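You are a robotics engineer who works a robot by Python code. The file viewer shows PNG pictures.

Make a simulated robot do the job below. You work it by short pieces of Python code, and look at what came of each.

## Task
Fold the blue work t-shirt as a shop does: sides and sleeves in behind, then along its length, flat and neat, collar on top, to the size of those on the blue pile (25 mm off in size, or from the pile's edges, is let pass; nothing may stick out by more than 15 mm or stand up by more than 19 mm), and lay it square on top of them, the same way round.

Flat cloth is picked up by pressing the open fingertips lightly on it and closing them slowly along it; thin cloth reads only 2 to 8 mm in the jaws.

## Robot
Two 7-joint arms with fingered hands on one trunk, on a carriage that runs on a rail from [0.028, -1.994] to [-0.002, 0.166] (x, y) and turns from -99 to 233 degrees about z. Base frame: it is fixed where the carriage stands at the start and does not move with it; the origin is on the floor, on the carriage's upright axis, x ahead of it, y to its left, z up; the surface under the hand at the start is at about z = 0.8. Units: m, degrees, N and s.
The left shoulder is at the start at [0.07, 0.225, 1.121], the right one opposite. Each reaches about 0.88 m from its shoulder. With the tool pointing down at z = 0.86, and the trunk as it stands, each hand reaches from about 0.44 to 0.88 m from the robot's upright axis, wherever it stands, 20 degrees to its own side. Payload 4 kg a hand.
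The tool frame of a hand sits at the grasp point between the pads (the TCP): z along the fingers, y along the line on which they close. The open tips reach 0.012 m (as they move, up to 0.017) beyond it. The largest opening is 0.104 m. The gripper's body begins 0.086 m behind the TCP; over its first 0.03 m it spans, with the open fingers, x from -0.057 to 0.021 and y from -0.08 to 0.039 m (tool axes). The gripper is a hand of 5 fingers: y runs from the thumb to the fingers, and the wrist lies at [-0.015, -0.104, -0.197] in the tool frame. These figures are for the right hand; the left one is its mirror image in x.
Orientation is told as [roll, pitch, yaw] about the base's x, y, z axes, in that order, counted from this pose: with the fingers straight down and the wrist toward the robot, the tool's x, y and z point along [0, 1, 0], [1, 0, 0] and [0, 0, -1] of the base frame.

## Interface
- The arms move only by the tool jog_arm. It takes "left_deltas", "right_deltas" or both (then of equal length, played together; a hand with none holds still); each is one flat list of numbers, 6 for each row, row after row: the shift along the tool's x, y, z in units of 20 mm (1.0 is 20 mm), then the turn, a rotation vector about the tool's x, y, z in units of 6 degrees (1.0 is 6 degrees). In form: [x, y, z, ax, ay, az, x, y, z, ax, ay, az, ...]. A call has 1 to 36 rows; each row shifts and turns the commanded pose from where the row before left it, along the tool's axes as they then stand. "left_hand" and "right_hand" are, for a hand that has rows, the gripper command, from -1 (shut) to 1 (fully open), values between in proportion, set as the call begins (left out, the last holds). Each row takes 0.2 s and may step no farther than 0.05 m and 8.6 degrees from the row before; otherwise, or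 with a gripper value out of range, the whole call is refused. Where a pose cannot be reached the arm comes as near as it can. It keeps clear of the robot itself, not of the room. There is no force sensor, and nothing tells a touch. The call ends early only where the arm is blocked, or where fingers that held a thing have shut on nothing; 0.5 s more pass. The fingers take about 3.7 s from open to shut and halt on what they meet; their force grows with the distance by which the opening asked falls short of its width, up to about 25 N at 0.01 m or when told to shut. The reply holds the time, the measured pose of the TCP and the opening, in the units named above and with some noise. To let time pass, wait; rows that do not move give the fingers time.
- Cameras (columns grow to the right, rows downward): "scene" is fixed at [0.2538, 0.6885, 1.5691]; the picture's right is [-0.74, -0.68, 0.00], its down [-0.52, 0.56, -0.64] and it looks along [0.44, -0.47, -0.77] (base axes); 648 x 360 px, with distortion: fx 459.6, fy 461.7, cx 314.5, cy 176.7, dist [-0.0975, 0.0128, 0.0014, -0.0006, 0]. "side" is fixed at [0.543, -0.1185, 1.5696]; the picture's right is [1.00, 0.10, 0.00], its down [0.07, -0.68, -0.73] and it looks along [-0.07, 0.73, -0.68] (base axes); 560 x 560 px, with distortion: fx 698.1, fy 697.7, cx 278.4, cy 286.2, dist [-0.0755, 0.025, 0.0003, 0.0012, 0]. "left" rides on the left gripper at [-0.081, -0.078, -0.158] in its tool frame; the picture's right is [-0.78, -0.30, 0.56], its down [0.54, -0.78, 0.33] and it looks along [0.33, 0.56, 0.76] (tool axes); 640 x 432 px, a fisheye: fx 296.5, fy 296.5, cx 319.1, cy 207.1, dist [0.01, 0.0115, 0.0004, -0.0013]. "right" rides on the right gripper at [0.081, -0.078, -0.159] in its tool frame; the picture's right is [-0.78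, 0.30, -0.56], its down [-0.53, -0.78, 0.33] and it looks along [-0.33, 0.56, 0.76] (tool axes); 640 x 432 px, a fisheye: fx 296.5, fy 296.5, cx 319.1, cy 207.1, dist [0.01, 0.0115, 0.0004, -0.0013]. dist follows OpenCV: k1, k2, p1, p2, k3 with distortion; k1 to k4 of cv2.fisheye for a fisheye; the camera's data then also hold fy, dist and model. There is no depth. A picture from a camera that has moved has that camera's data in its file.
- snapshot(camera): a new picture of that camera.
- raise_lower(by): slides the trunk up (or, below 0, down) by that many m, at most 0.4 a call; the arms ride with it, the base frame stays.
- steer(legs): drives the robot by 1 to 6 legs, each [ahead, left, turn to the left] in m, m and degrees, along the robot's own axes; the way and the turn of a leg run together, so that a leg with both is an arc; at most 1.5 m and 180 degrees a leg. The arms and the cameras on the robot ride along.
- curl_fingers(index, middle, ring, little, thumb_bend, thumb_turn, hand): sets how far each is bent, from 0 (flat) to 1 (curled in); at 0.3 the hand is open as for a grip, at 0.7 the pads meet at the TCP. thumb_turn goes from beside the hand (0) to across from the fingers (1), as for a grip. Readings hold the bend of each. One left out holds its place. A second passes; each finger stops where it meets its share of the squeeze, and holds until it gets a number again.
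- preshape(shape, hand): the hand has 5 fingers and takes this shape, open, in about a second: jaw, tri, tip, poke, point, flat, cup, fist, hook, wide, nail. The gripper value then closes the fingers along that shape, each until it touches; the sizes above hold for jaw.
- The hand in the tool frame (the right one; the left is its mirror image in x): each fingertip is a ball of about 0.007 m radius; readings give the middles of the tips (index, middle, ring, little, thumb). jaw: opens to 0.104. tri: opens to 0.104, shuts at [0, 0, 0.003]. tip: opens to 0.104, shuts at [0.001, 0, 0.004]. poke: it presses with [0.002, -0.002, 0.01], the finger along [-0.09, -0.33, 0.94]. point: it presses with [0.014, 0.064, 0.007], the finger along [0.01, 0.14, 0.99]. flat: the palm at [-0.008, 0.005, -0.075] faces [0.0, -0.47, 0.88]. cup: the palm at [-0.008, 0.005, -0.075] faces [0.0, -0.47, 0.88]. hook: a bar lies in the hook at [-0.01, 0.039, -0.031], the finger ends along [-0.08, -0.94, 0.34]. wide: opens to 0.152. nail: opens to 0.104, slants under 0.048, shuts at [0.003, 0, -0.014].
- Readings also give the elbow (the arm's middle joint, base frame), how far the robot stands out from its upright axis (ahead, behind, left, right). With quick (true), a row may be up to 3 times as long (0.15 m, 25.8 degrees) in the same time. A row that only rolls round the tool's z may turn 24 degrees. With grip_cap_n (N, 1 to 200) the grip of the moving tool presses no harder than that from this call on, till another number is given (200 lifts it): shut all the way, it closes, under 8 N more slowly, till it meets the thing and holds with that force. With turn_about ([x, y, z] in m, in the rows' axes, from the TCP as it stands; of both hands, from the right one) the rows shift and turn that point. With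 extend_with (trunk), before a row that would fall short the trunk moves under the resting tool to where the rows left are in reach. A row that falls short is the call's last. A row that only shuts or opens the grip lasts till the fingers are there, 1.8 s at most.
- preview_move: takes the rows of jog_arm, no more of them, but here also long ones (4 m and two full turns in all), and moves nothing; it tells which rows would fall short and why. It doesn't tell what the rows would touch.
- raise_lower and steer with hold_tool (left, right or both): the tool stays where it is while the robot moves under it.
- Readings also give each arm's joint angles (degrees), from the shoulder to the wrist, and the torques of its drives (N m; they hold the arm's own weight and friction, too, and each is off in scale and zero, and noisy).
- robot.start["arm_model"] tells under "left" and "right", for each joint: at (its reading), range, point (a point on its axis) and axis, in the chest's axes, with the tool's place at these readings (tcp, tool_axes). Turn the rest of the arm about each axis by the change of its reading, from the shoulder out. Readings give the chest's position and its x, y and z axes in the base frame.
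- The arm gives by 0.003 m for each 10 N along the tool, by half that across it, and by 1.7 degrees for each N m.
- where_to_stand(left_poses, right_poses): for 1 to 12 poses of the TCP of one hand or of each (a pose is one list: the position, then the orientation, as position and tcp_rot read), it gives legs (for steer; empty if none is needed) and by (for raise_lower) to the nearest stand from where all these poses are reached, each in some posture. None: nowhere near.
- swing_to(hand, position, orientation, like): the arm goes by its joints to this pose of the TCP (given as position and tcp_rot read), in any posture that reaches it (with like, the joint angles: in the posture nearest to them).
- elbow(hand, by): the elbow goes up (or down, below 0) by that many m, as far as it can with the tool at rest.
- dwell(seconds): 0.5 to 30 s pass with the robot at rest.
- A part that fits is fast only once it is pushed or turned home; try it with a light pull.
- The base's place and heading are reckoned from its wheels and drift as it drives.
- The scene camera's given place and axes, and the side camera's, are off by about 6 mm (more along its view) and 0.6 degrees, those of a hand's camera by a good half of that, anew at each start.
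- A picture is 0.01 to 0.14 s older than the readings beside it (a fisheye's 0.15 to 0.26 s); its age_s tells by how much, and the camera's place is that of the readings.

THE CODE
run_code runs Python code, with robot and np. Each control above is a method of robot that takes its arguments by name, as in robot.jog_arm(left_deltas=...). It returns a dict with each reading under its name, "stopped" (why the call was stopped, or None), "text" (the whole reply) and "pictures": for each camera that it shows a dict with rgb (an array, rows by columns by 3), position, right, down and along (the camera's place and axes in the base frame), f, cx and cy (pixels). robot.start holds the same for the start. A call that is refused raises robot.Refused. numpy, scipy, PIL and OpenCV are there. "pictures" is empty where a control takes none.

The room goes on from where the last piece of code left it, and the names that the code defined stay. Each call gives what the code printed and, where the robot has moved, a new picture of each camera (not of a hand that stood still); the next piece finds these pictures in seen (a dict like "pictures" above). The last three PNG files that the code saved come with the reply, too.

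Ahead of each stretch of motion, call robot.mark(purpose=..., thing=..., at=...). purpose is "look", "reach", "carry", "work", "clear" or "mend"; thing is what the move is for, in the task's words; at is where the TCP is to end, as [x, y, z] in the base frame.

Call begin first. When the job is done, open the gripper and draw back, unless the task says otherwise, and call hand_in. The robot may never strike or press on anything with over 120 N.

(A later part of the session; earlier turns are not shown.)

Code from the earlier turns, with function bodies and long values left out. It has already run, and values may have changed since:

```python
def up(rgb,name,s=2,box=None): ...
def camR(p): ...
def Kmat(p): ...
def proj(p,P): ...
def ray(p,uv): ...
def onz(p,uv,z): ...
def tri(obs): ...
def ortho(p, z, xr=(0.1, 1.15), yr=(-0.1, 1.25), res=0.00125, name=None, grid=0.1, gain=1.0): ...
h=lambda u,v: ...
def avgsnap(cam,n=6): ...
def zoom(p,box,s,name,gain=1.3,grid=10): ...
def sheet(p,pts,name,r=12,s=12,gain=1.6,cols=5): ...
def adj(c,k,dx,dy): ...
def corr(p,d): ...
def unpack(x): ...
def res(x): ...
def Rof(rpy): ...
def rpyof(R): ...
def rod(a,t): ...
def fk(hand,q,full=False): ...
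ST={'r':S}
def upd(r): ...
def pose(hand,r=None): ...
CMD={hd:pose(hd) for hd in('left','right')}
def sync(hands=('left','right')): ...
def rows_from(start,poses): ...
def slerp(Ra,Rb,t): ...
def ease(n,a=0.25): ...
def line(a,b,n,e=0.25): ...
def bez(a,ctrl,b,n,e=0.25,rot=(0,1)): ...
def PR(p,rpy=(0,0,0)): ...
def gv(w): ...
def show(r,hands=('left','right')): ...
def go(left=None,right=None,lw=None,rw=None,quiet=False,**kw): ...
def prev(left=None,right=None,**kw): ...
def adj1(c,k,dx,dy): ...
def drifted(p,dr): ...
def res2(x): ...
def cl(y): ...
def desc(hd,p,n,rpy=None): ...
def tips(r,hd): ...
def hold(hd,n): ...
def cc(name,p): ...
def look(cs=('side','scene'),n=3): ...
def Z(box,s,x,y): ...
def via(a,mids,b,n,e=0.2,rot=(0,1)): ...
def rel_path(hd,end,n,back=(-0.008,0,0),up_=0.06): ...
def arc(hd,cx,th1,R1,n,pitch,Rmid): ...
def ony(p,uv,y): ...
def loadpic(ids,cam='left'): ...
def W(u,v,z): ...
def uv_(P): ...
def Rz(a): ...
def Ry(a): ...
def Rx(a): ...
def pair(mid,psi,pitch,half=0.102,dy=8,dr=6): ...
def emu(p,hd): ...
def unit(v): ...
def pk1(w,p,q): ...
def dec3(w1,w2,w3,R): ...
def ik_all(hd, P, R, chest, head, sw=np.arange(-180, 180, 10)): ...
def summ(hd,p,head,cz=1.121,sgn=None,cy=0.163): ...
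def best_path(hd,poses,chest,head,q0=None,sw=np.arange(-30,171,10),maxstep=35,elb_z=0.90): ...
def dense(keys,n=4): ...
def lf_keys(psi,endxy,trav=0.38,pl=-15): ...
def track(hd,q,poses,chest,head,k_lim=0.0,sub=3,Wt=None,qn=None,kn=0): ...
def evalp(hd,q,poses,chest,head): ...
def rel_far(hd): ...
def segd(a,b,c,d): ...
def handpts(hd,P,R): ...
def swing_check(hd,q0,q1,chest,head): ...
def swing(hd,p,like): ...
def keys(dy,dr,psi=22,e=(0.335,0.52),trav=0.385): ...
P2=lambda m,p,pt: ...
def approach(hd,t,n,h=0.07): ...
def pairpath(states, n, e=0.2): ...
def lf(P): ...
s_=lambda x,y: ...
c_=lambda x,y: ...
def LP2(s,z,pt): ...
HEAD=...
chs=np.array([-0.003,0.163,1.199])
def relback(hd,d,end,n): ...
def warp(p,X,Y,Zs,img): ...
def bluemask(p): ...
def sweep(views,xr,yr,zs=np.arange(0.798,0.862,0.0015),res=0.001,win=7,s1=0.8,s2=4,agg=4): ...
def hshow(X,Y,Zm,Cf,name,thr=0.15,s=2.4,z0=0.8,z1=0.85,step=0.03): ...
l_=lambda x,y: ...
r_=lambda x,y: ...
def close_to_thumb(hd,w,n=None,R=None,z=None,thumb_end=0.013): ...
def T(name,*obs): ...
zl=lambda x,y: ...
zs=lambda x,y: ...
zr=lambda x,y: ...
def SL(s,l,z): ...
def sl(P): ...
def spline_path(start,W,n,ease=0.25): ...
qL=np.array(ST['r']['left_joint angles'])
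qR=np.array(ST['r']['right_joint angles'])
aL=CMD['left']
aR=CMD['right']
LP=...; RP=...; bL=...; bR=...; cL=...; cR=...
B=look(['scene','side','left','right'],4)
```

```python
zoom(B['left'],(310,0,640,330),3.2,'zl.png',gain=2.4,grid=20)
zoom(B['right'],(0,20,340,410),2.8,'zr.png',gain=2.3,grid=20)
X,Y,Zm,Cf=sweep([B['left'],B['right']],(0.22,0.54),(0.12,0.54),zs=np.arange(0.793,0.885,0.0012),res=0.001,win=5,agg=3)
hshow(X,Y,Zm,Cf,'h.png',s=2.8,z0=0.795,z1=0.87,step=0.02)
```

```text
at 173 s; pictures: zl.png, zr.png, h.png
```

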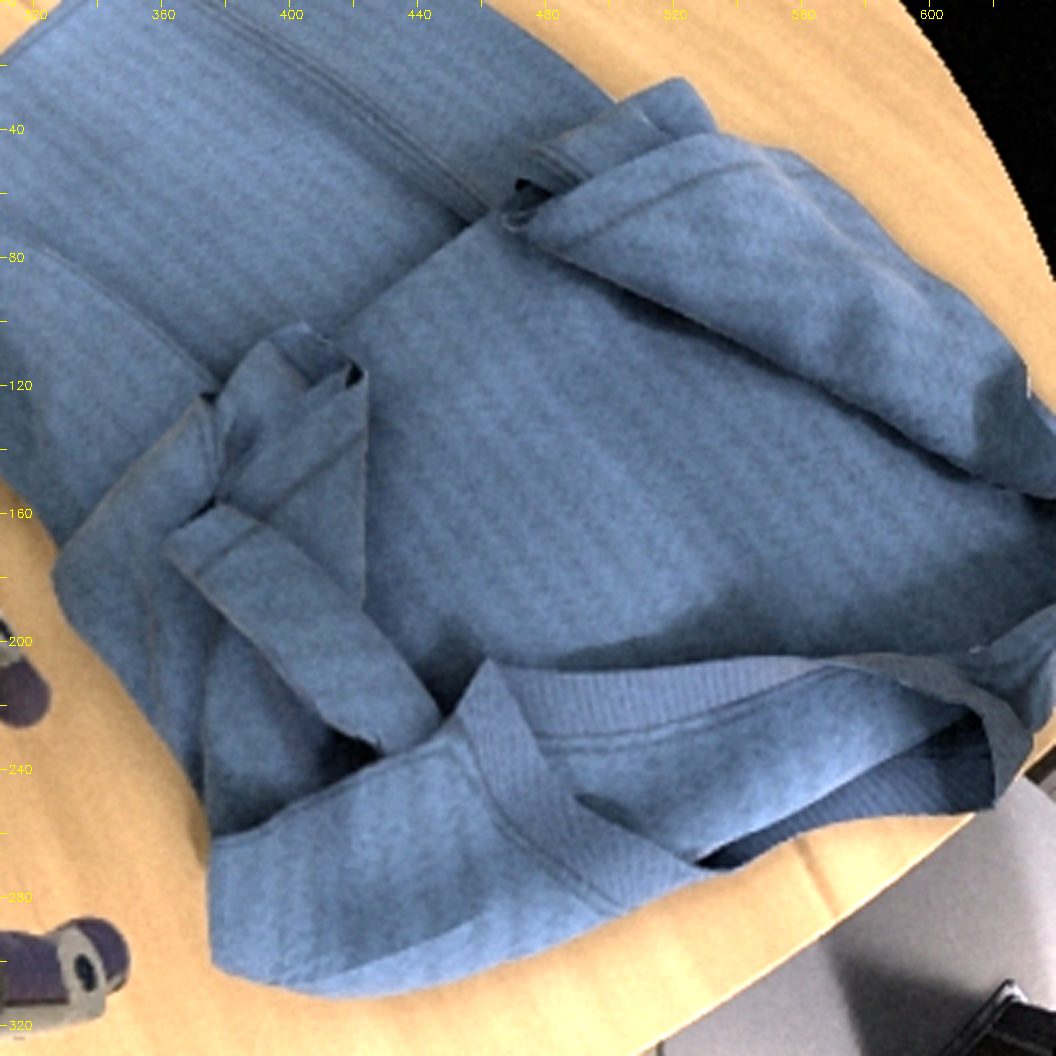

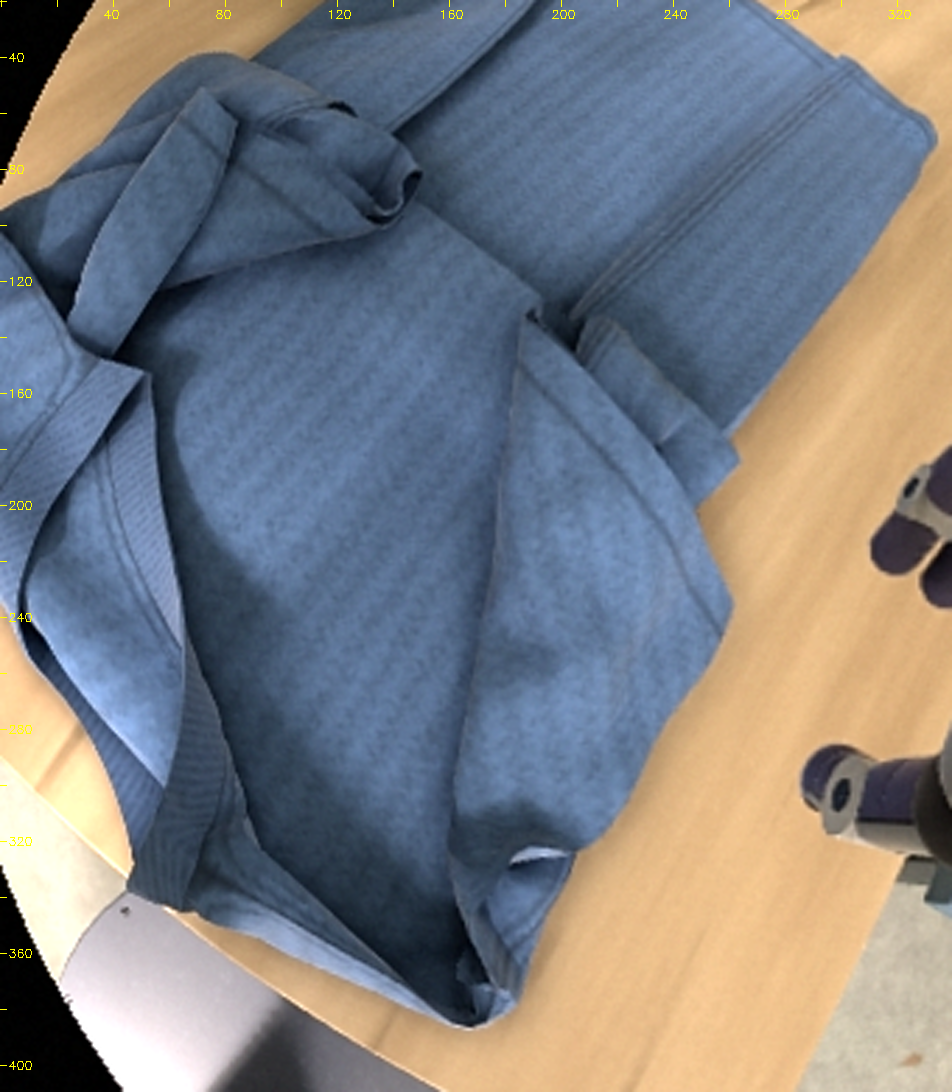

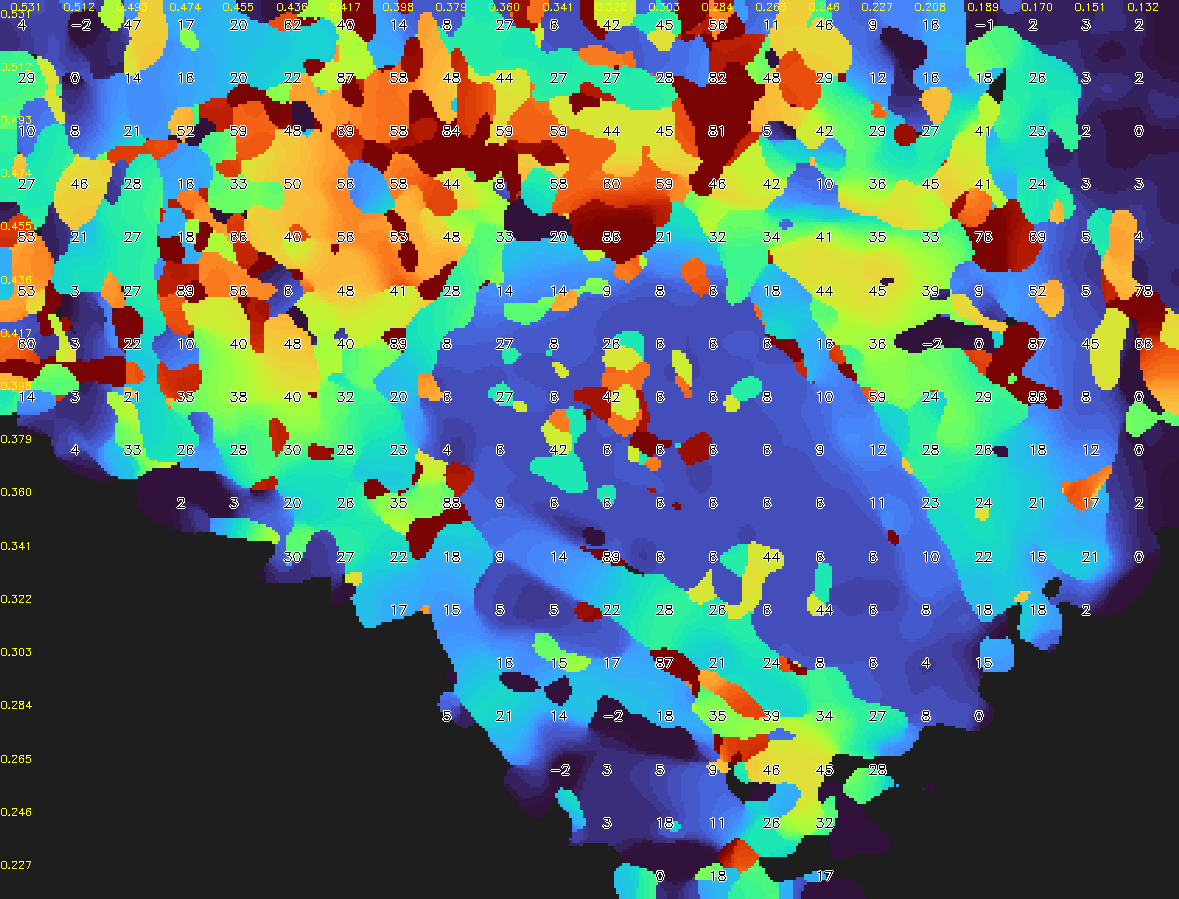

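```python
zoom(B['side'],(70,350,300,560),4.5,'zs.png',gain=1.7,grid=10)
zl=lambda x,y:(310+x/3.2,0+y/3.2)
zr=lambda x,y:(0+x/2.8,20+y/2.8)
T('collar tip L',('left',zl(489,660)),('right',zr(146,372)))
T('collar base L',('left',zl(455,712)),('right',zr(100,358)))
T('collar tip R',('left',zl(1030,745)),('right',zr(130,890)))
T('collar tip R b',('left',zl(995,808)),('right',zr(130,890)))
T('L cuff band end outer',('left',zl(163,543)),('right',zr(204,88)))
T('L cuff band end inner',('left',zl(217,502)),('right',zr(238,125)))
T('L cuff inner corner',('left',zl(366,372)),('right',zr(385,222)))
T('R cuff inner corner',('left',zl(505,225)),('right',zr(522,315)))
T('R cuff outer',('left',zl(790,150)),('right',zr(732,603)))
T('R Z corner',('left',zl(682,78)),('right',zr(738,462)))
ortho(B['left'],0.825,(0.22,0.54),(0.22,0.56),res=0.00035,name='o1.png',grid=0.02,gain=2.3)
ortho(B['right'],0.825,(0.22,0.54),(0.12,0.46),res=0.00035,name='o2.png',grid=0.02,gain=2.3)
```

```text
collar tip L (array([0.3666914 , 0.37905336, 0.82181645]), [0.0019, 0.0019])
collar base L (array([0.35846519, 0.39625154, 0.82244179]), [0.0015, 0.0015])
collar tip R (array([0.25474888, 0.26468195, 0.85751199]), [0.0016, 0.0016])
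collar tip R b (array([0.24367738, 0.27011018, 0.82836892]), [0.0012, 0.0012])
L cuff band end outer (array([0.4455164 , 0.44353887, 0.85224597]), [0.0017, 0.0017])
L cuff band end inner (array([0.44800852, 0.42290057, 0.8470434 ]), [0.0007, 0.0007])
L cuff inner corner (array([0.4675618 , 0.35789311, 0.82863704]), [0.0025, 0.0025])
R cuff inner corner (array([0.474204  , 0.28944766, 0.83884826]), [0.0006, 0.0006])
R cuff outer (array([0.45670447, 0.15774112, 0.80047475]), [0.0001, 0.0001])
R Z corner (array([0.48608573, 0.19316045, 0.83738157]), [0.0004, 0.0004])
at 173 s; pictures: zs.png, o1.png, o2.png
```

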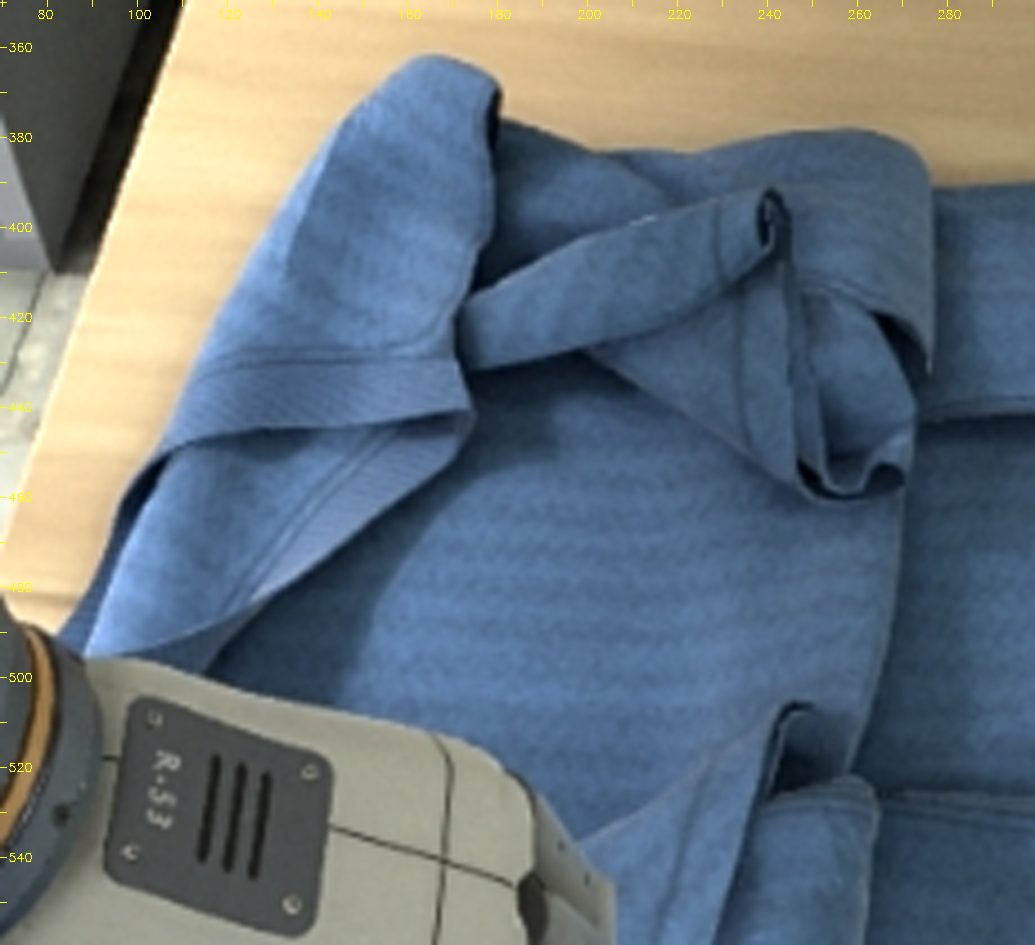

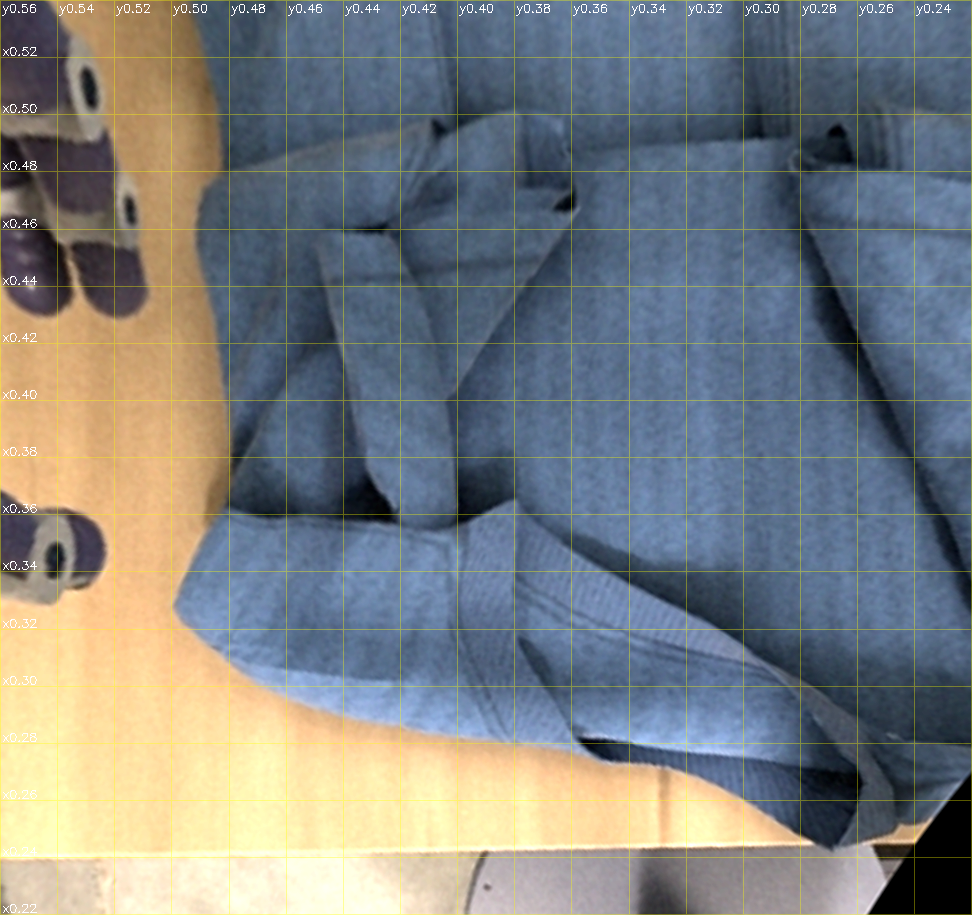

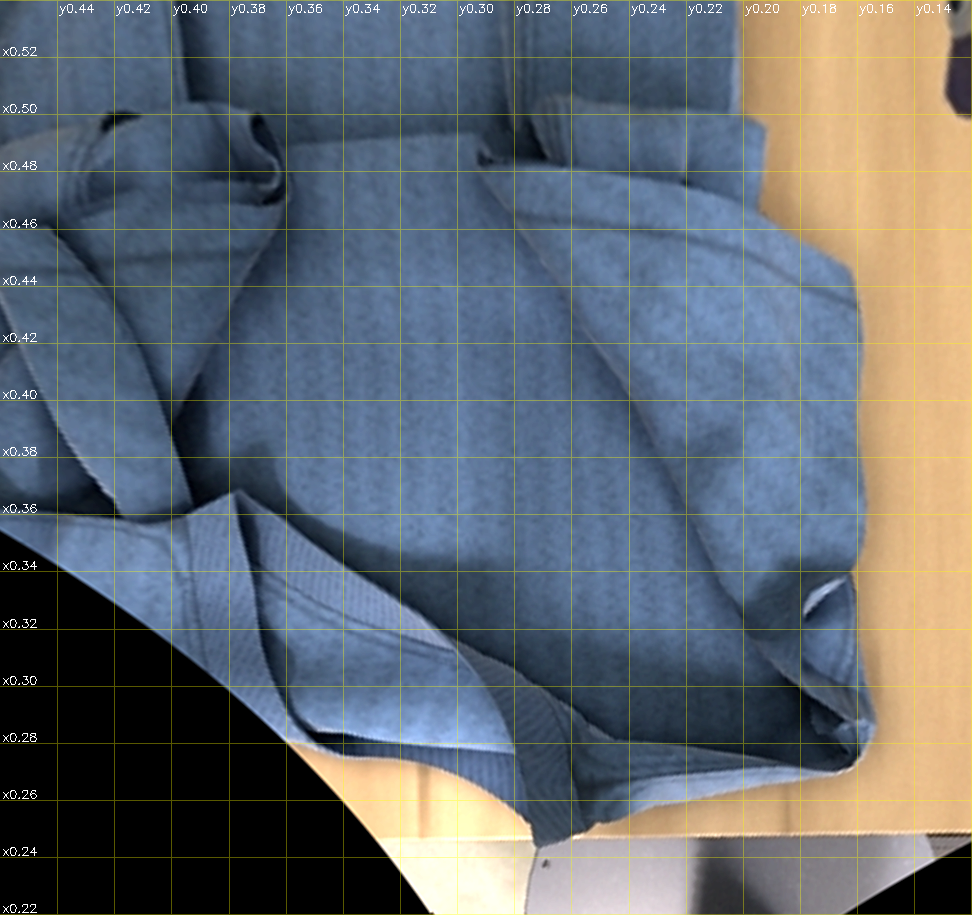

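```python
B=look(['side','left','right','scene'],10)
X,Y,Zm,Cf=sweep([B['left'],B['side']],(0.26,0.50),(0.33,0.53),zs=np.arange(0.795,0.872,0.001),res=0.0008,win=7,agg=4)
hshow(X,Y,Zm,Cf,'h.png',s=4.2,z0=0.795,z1=0.86,step=0.012)
zl=lambda x,y:(310+x/3.2,0+y/3.2)
zs=lambda x,y:(70+x/4.5,350+y/4.5)
T('tipL',('left',zl(489,660)),('side',zs(472,410)))
T('baseL',('left',zl(455,712)),('side',zs(455,358)))
T('corner',('left',zl(210,836)),('side',zs(500,90)))
T('band outer',('left',zl(163,543)),('side',zs(770,188)))
T('band inner',('left',zl(217,502)),('side',zs(778,252)))
```

```text
tipL (array([0.36595704, 0.37906534, 0.81805435]), [0.0006, 0.0006])
baseL (array([0.35780364, 0.39624057, 0.81800388]), [0.0002, 0.0002])
corner (array([0.35866613, 0.47464634, 0.8454069 ]), [0.0012, 0.0012])
band outer (array([0.44410982, 0.44320136, 0.84988723]), [0.0008, 0.0008])
band inner (array([0.44831151, 0.42318294, 0.84532303]), [0.0002, 0.0002])
at 173 s; pictures: h.png
```

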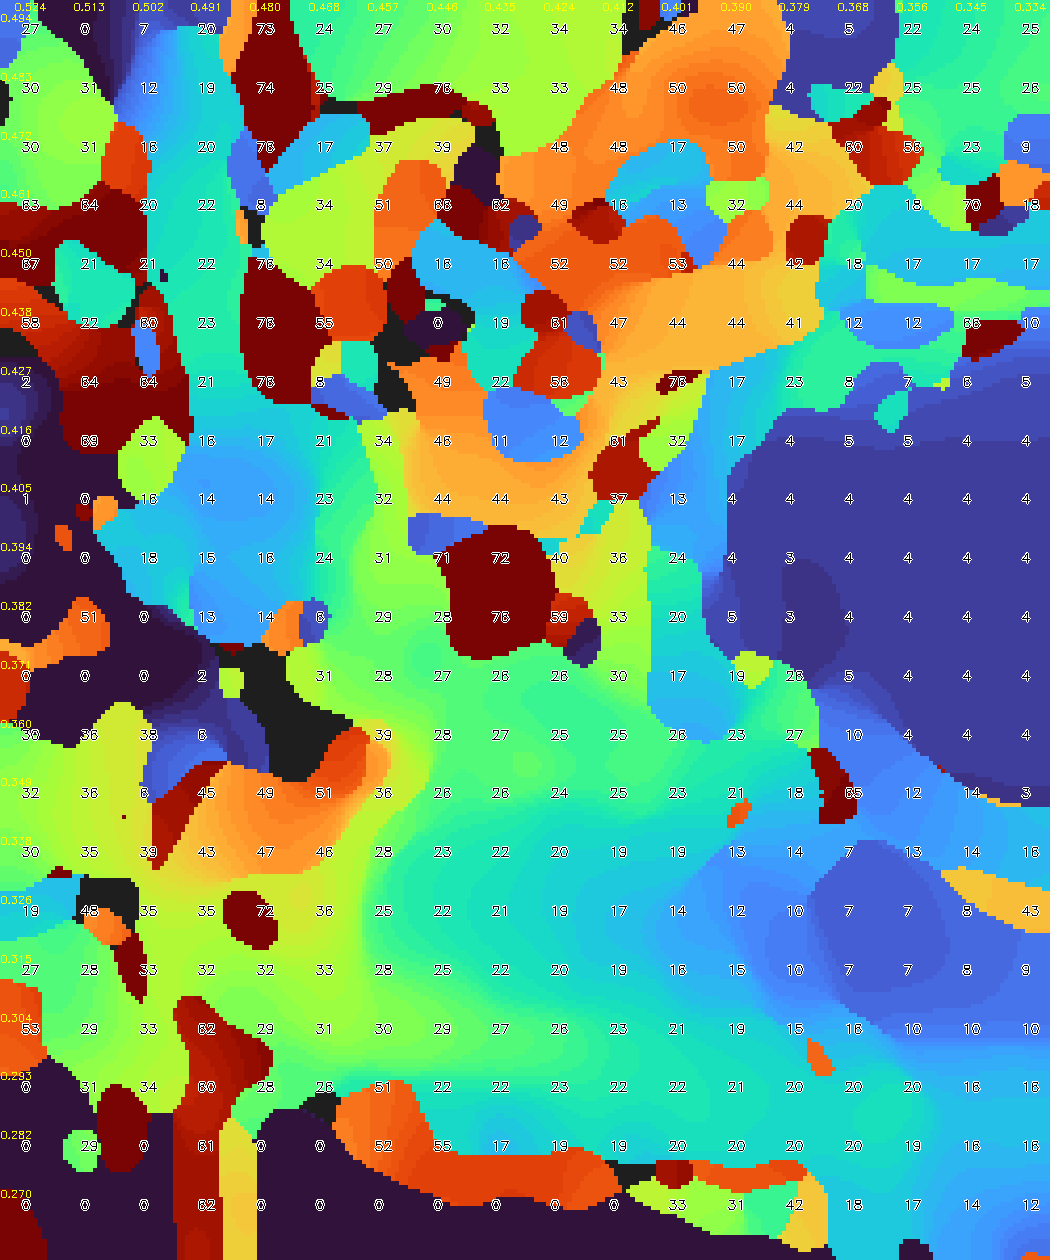

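```python
qL=np.array(ST['r']['left_joint angles'])
g=PR((0.3525,0.362,0.8162),(0,0,0))
A1=bez(CMD['left'],[np.array([0.372,0.375,0.925]),np.array([0.3525,0.362,0.875])],g,10,rot=(0.1,0.85))
sv=CMD['left']; CMD['left']=g
A2=close_to_thumb('left',0.050,thumb_end=0.010); CMD['left']=sv
e0=A2[-1]
arc=[PR((0.326,0.364,0.829),(0,2,0)),PR((0.312,0.367,0.844),(0,7,0)),PR((0.293,0.370,0.852),(0,12,0)),PR((0.273,0.373,0.851),(0,17,0)),PR((0.255,0.376,0.843),(0,21,0)),PR((0.243,0.378,0.831),(0,23,0)),PR((0.238,0.379,0.824),(0,24,0))]
rel=line(arc[-1],PR((0.198,0.380,0.828),(0,32,0)),8,e=0.05)
allp=A1+A2+arc+rel
e=evalp('left',qL,allp,chs,HEAD); print(e[0],e[1]); print(np.round(e[2][[9,18,21,24,26,-1]])); print(e0[0])
print(prev(allp,None))
```

```text
33.38162892888069 2.630847948212706e-13
[[  61.   49. -102.  134.   15.  -75.   86.]
 [  59.   50. -103.  137.   12.  -77.   87.]
 [  66.   53.  -99.  142.   34.  -81.   83.]
 [  64.   55. -101.  142.   42.  -80.   80.]
 [  64.   55. -102.  142.   42.  -80.   80.]
 [  64.   56. -102.  143.   49.  -82.   80.]]
[0.3305 0.362  0.8162]
every row is in reach
at 173 s; pictures: scene, side
```

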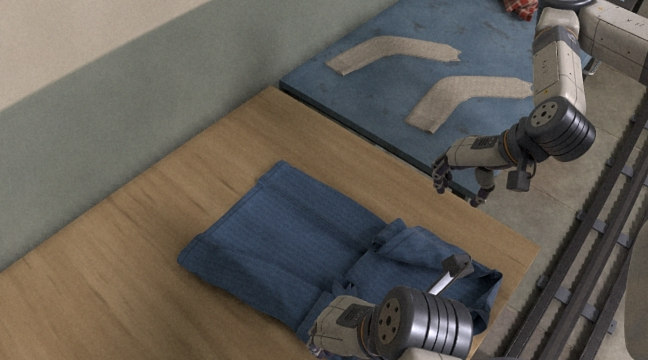

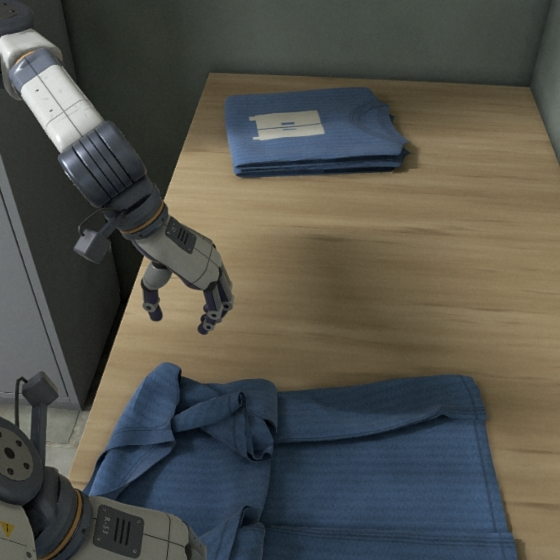

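```python
robot.mark(purpose='mend',thing='turned-over collar of the blue work t-shirt',at=list(g[0]))
r=go(left=A1,lw=0.050)
B=look(['left','right'],2)
zoom(B['left'],(240,140,480,360),4,'zl.png',gain=2.3,grid=20)
zoom(B['right'],(0,80,200,300),4,'zr.png',gain=2.3,grid=20)
```

```text
t 175.5 stopped None base [-0.0008, 0.1621, 12.4] chest [-0.0027, 0.1629, 1.1995]
  left [0.3515 0.3608 0.8154] [0.1, 0.1, -0.1] err mm [-1.  -1.2 -0.8] w 0.0493 elbow [0.166, 0.679, 1.078] q [60.5, 48.7, -101.8, 133.6, 14.5, -75.2, 86.1]
at 176 s; pictures: scene, left, side, zl.png, zr.png
```

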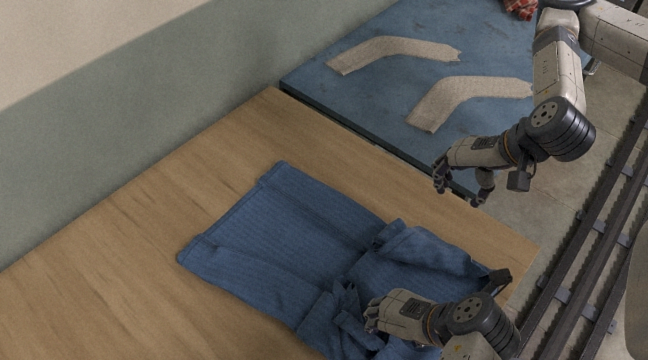

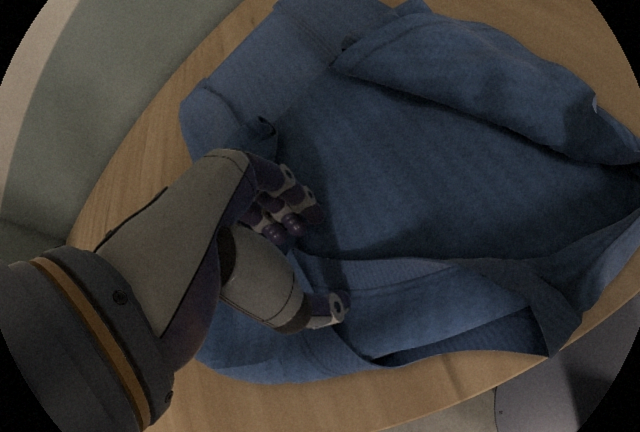

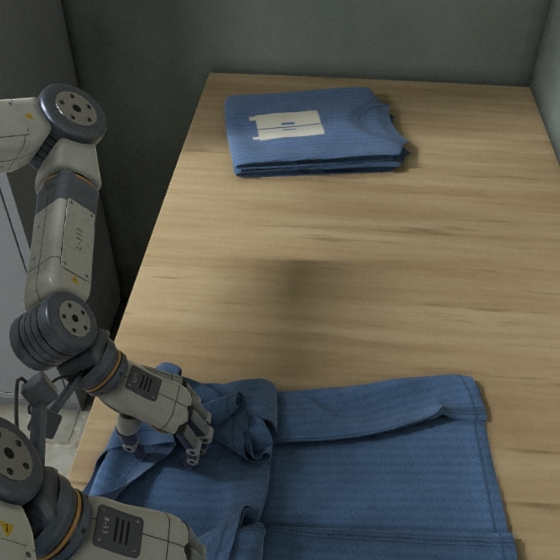

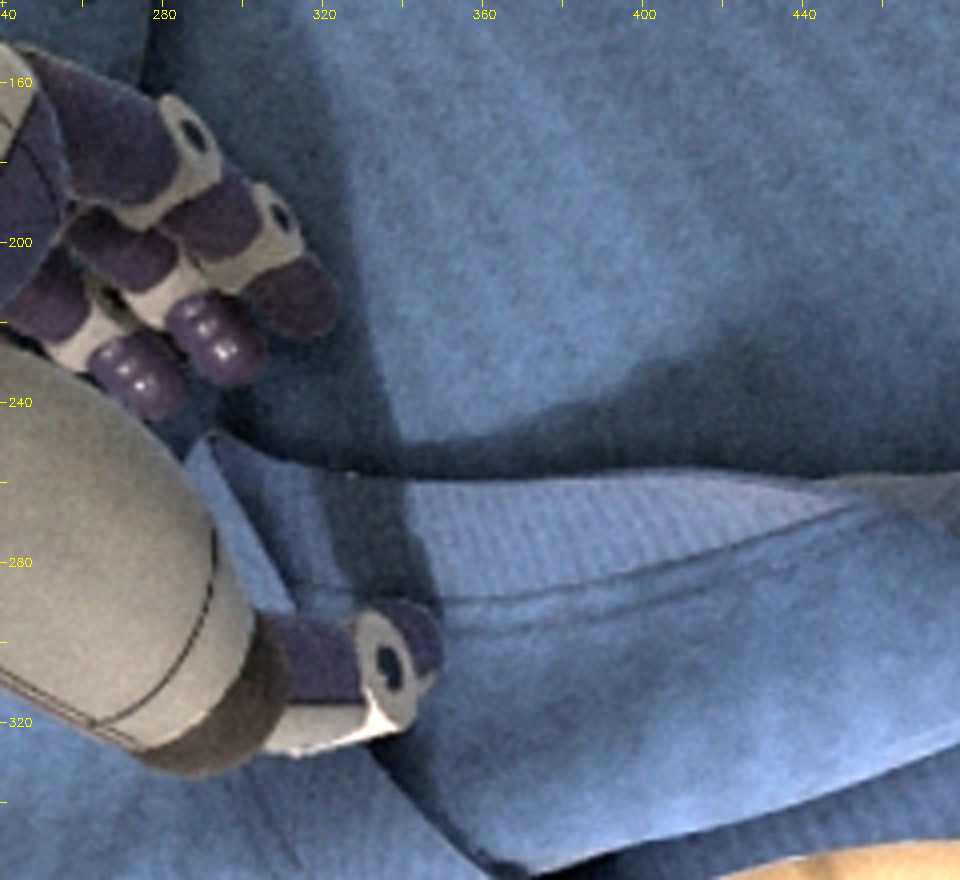

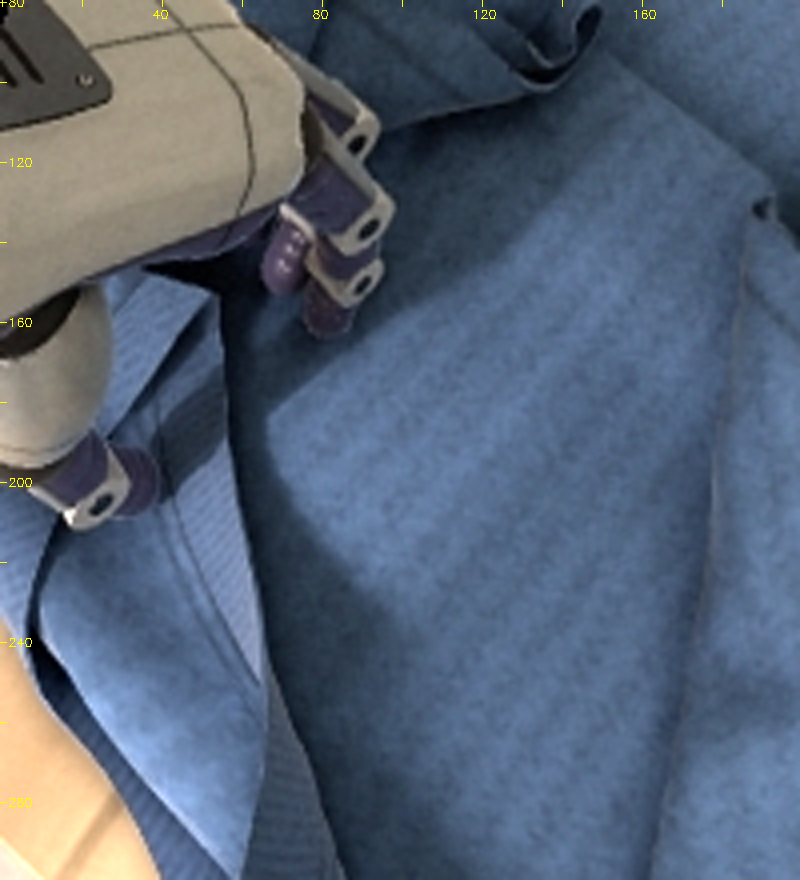

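```python
A2=close_to_thumb('left',0.050,thumb_end=0.010,z=0.8180)
r=go(left=A2,lw=0)
print(r['left_fingertips'])
r=go(left=arc[:4])
```

```text
t 177.8 stopped None base [-0.0008, 0.1621, 12.4] chest [-0.0027, 0.1629, 1.1995]
  left [0.3292 0.3615 0.8176] [0.1, 0.1, 0.0] err mm [-1.3 -0.5 -0.4] w 0.0 elbow [0.155, 0.683, 1.075] q [58.7, 50.3, -102.5, 137.2, 11.8, -77.2, 87.0]
[[-0.0056, 0.0025, 0.0037], [0.012, 0.002, 0.0045], [0.0269, -0.0005, 0.0004], [0.0416, 0.0023, -0.0115], [0.0007, -0.0098, 0.0049]]
t 179.3 stopped None base [-0.0008, 0.1621, 12.4] chest [-0.0027, 0.163, 1.1999]
  left [0.2716 0.3718 0.8501] [0.1, 17.0, -0.1] err mm [-1.4 -1.2 -0.9] w 0.0 elbow [0.154, 0.696, 1.108] q [66.0, 53.5, -99.0, 142.7, 38.8, -81.7, 81.7]
at 179 s; pictures: scene, left, side
```

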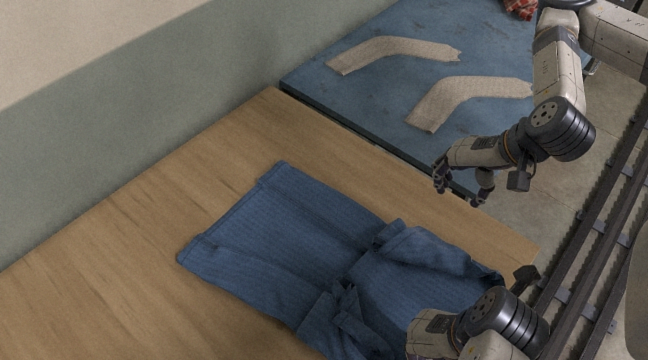

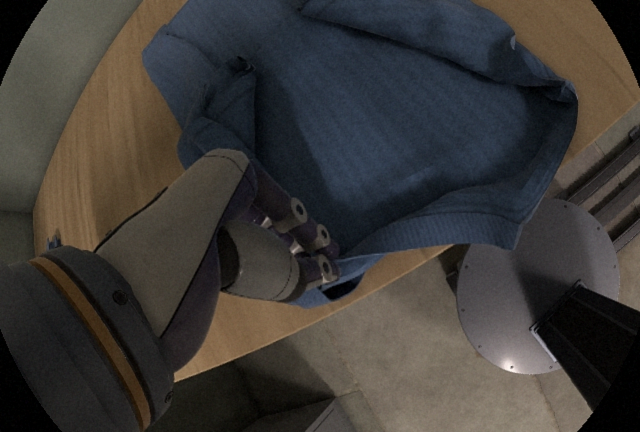

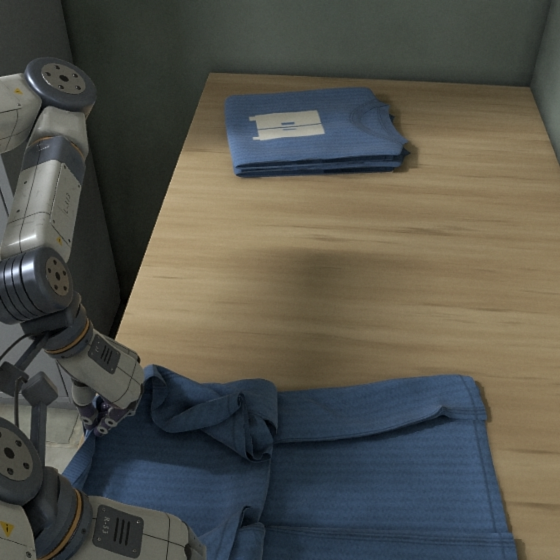

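```python
qL=np.array(ST['r']['left_joint angles'])
arc2=[PR((0.255,0.376,0.846),(0,21,0)),PR((0.240,0.378,0.838),(0,25,0)),PR((0.229,0.380,0.829),(0,27,0)),PR((0.222,0.381,0.822),(0,28,0))]
rel=line(arc2[-1],PR((0.190,0.383,0.826),(0,34,0)),7,e=0.05)
up1=bez(rel[-1],[np.array([0.175,0.39,0.87]),np.array([0.22,0.44,0.93])],PR((0.36,0.50,0.94),(0,10,-5)),10,rot=(0.35,1))
up1=[(p,R) for p,R in up1]
e=evalp('left',qL,arc2+rel+up1,chs,HEAD); print(e[0],e[1]); print(np.round(e[2][::2]))
print(prev(arc2+rel+up1,None))
```

```text
31.638123626426506 0.019699695408565615
[[  66.   55.  -99.  143.   43.  -81.   81.]
 [  64.   55. -101.  142.   46.  -81.   79.]
 [  63.   56. -102.  142.   46.  -80.   79.]
 [  63.   56. -102.  142.   47.  -81.   79.]
 [  63.   56. -102.  143.   49.  -81.   79.]
 [  63.   57. -102.  143.   50.  -82.   79.]
 [  67.   60. -100.  144.   56.  -83.   77.]
 [  75.   66.  -94.  144.   69.  -83.   67.]
 [  79.   71.  -90.  141.   68.  -78.   57.]
 [  80.   74.  -89.  135.   65.  -71.   49.]
 [  79.   74.  -88.  132.   63.  -66.   46.]]
left hand would fall short: row 12, 13 (row 12: joint 4 at its end (1 is at the shoulder); short by 0.004 m and 0.0 degrees; another posture of the arm reaches the last pose; with extend_with the robot looks for a place from which the rows are in reach)
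at 180 s; pictures: scene, side
```

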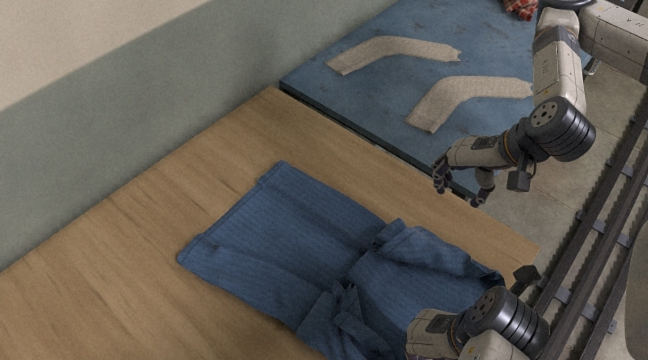

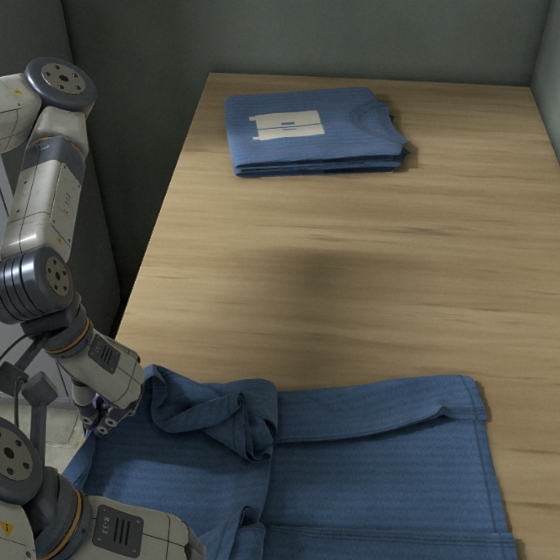

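```python
m1=PR((0.190,0.392,0.868),(0,41,0))
up1=line(rel[-1],m1,3,e=0.05)+bez(m1,[np.array([0.21,0.41,0.91]),np.array([0.28,0.47,0.945])],PR((0.37,0.50,0.945),(0,8,-5)),8,rot=(0.1,1))
t=prev(arc2+rel+up1,None); print(t)
if t.startswith('every'):
    r=go(left=arc2)
    r=go(left=rel+up1,lw=0.045)
    B=look(['scene','side','left','right'],4)
    zoom(B['left'],(310,0,640,400),2.8,'zl.png',gain=2.4,grid=20)
    zoom(B['right'],(0,20,340,430),2.6,'zr.png',gain=2.3,grid=20)
    zoom(B['side'],(40,340,300,560),4,'zs.png',gain=1.7,grid=10)
```

```text
every row is in reach
t 180.9 stopped None base [-0.0008, 0.1621, 12.4] chest [-0.0027, 0.163, 1.1984]
  left [0.2206 0.3804 0.8215] [0.1, 27.9, -0.1] err mm [-1.4 -0.6 -0.5] w 0.0 elbow [0.141, 0.7, 1.103] q [64.0, 55.4, -102.7, 141.7, 44.7, -80.0, 79.6]
t 185.2 stopped None base [-0.0008, 0.1621, 12.4] chest [-0.0024, 0.1628, 1.1987]
  left [0.3695 0.4986 0.9443] [0.1, 8.2, -5.0] err mm [-0.5 -1.4 -0.7] w 0.0445 elbow [0.059, 0.735, 1.176] q [78.0, 73.5, -86.0, 131.7, 62.2, -65.5, 45.7]
at 185 s; pictures: scene, left, side, zl.png, zr.png, zs.png
```

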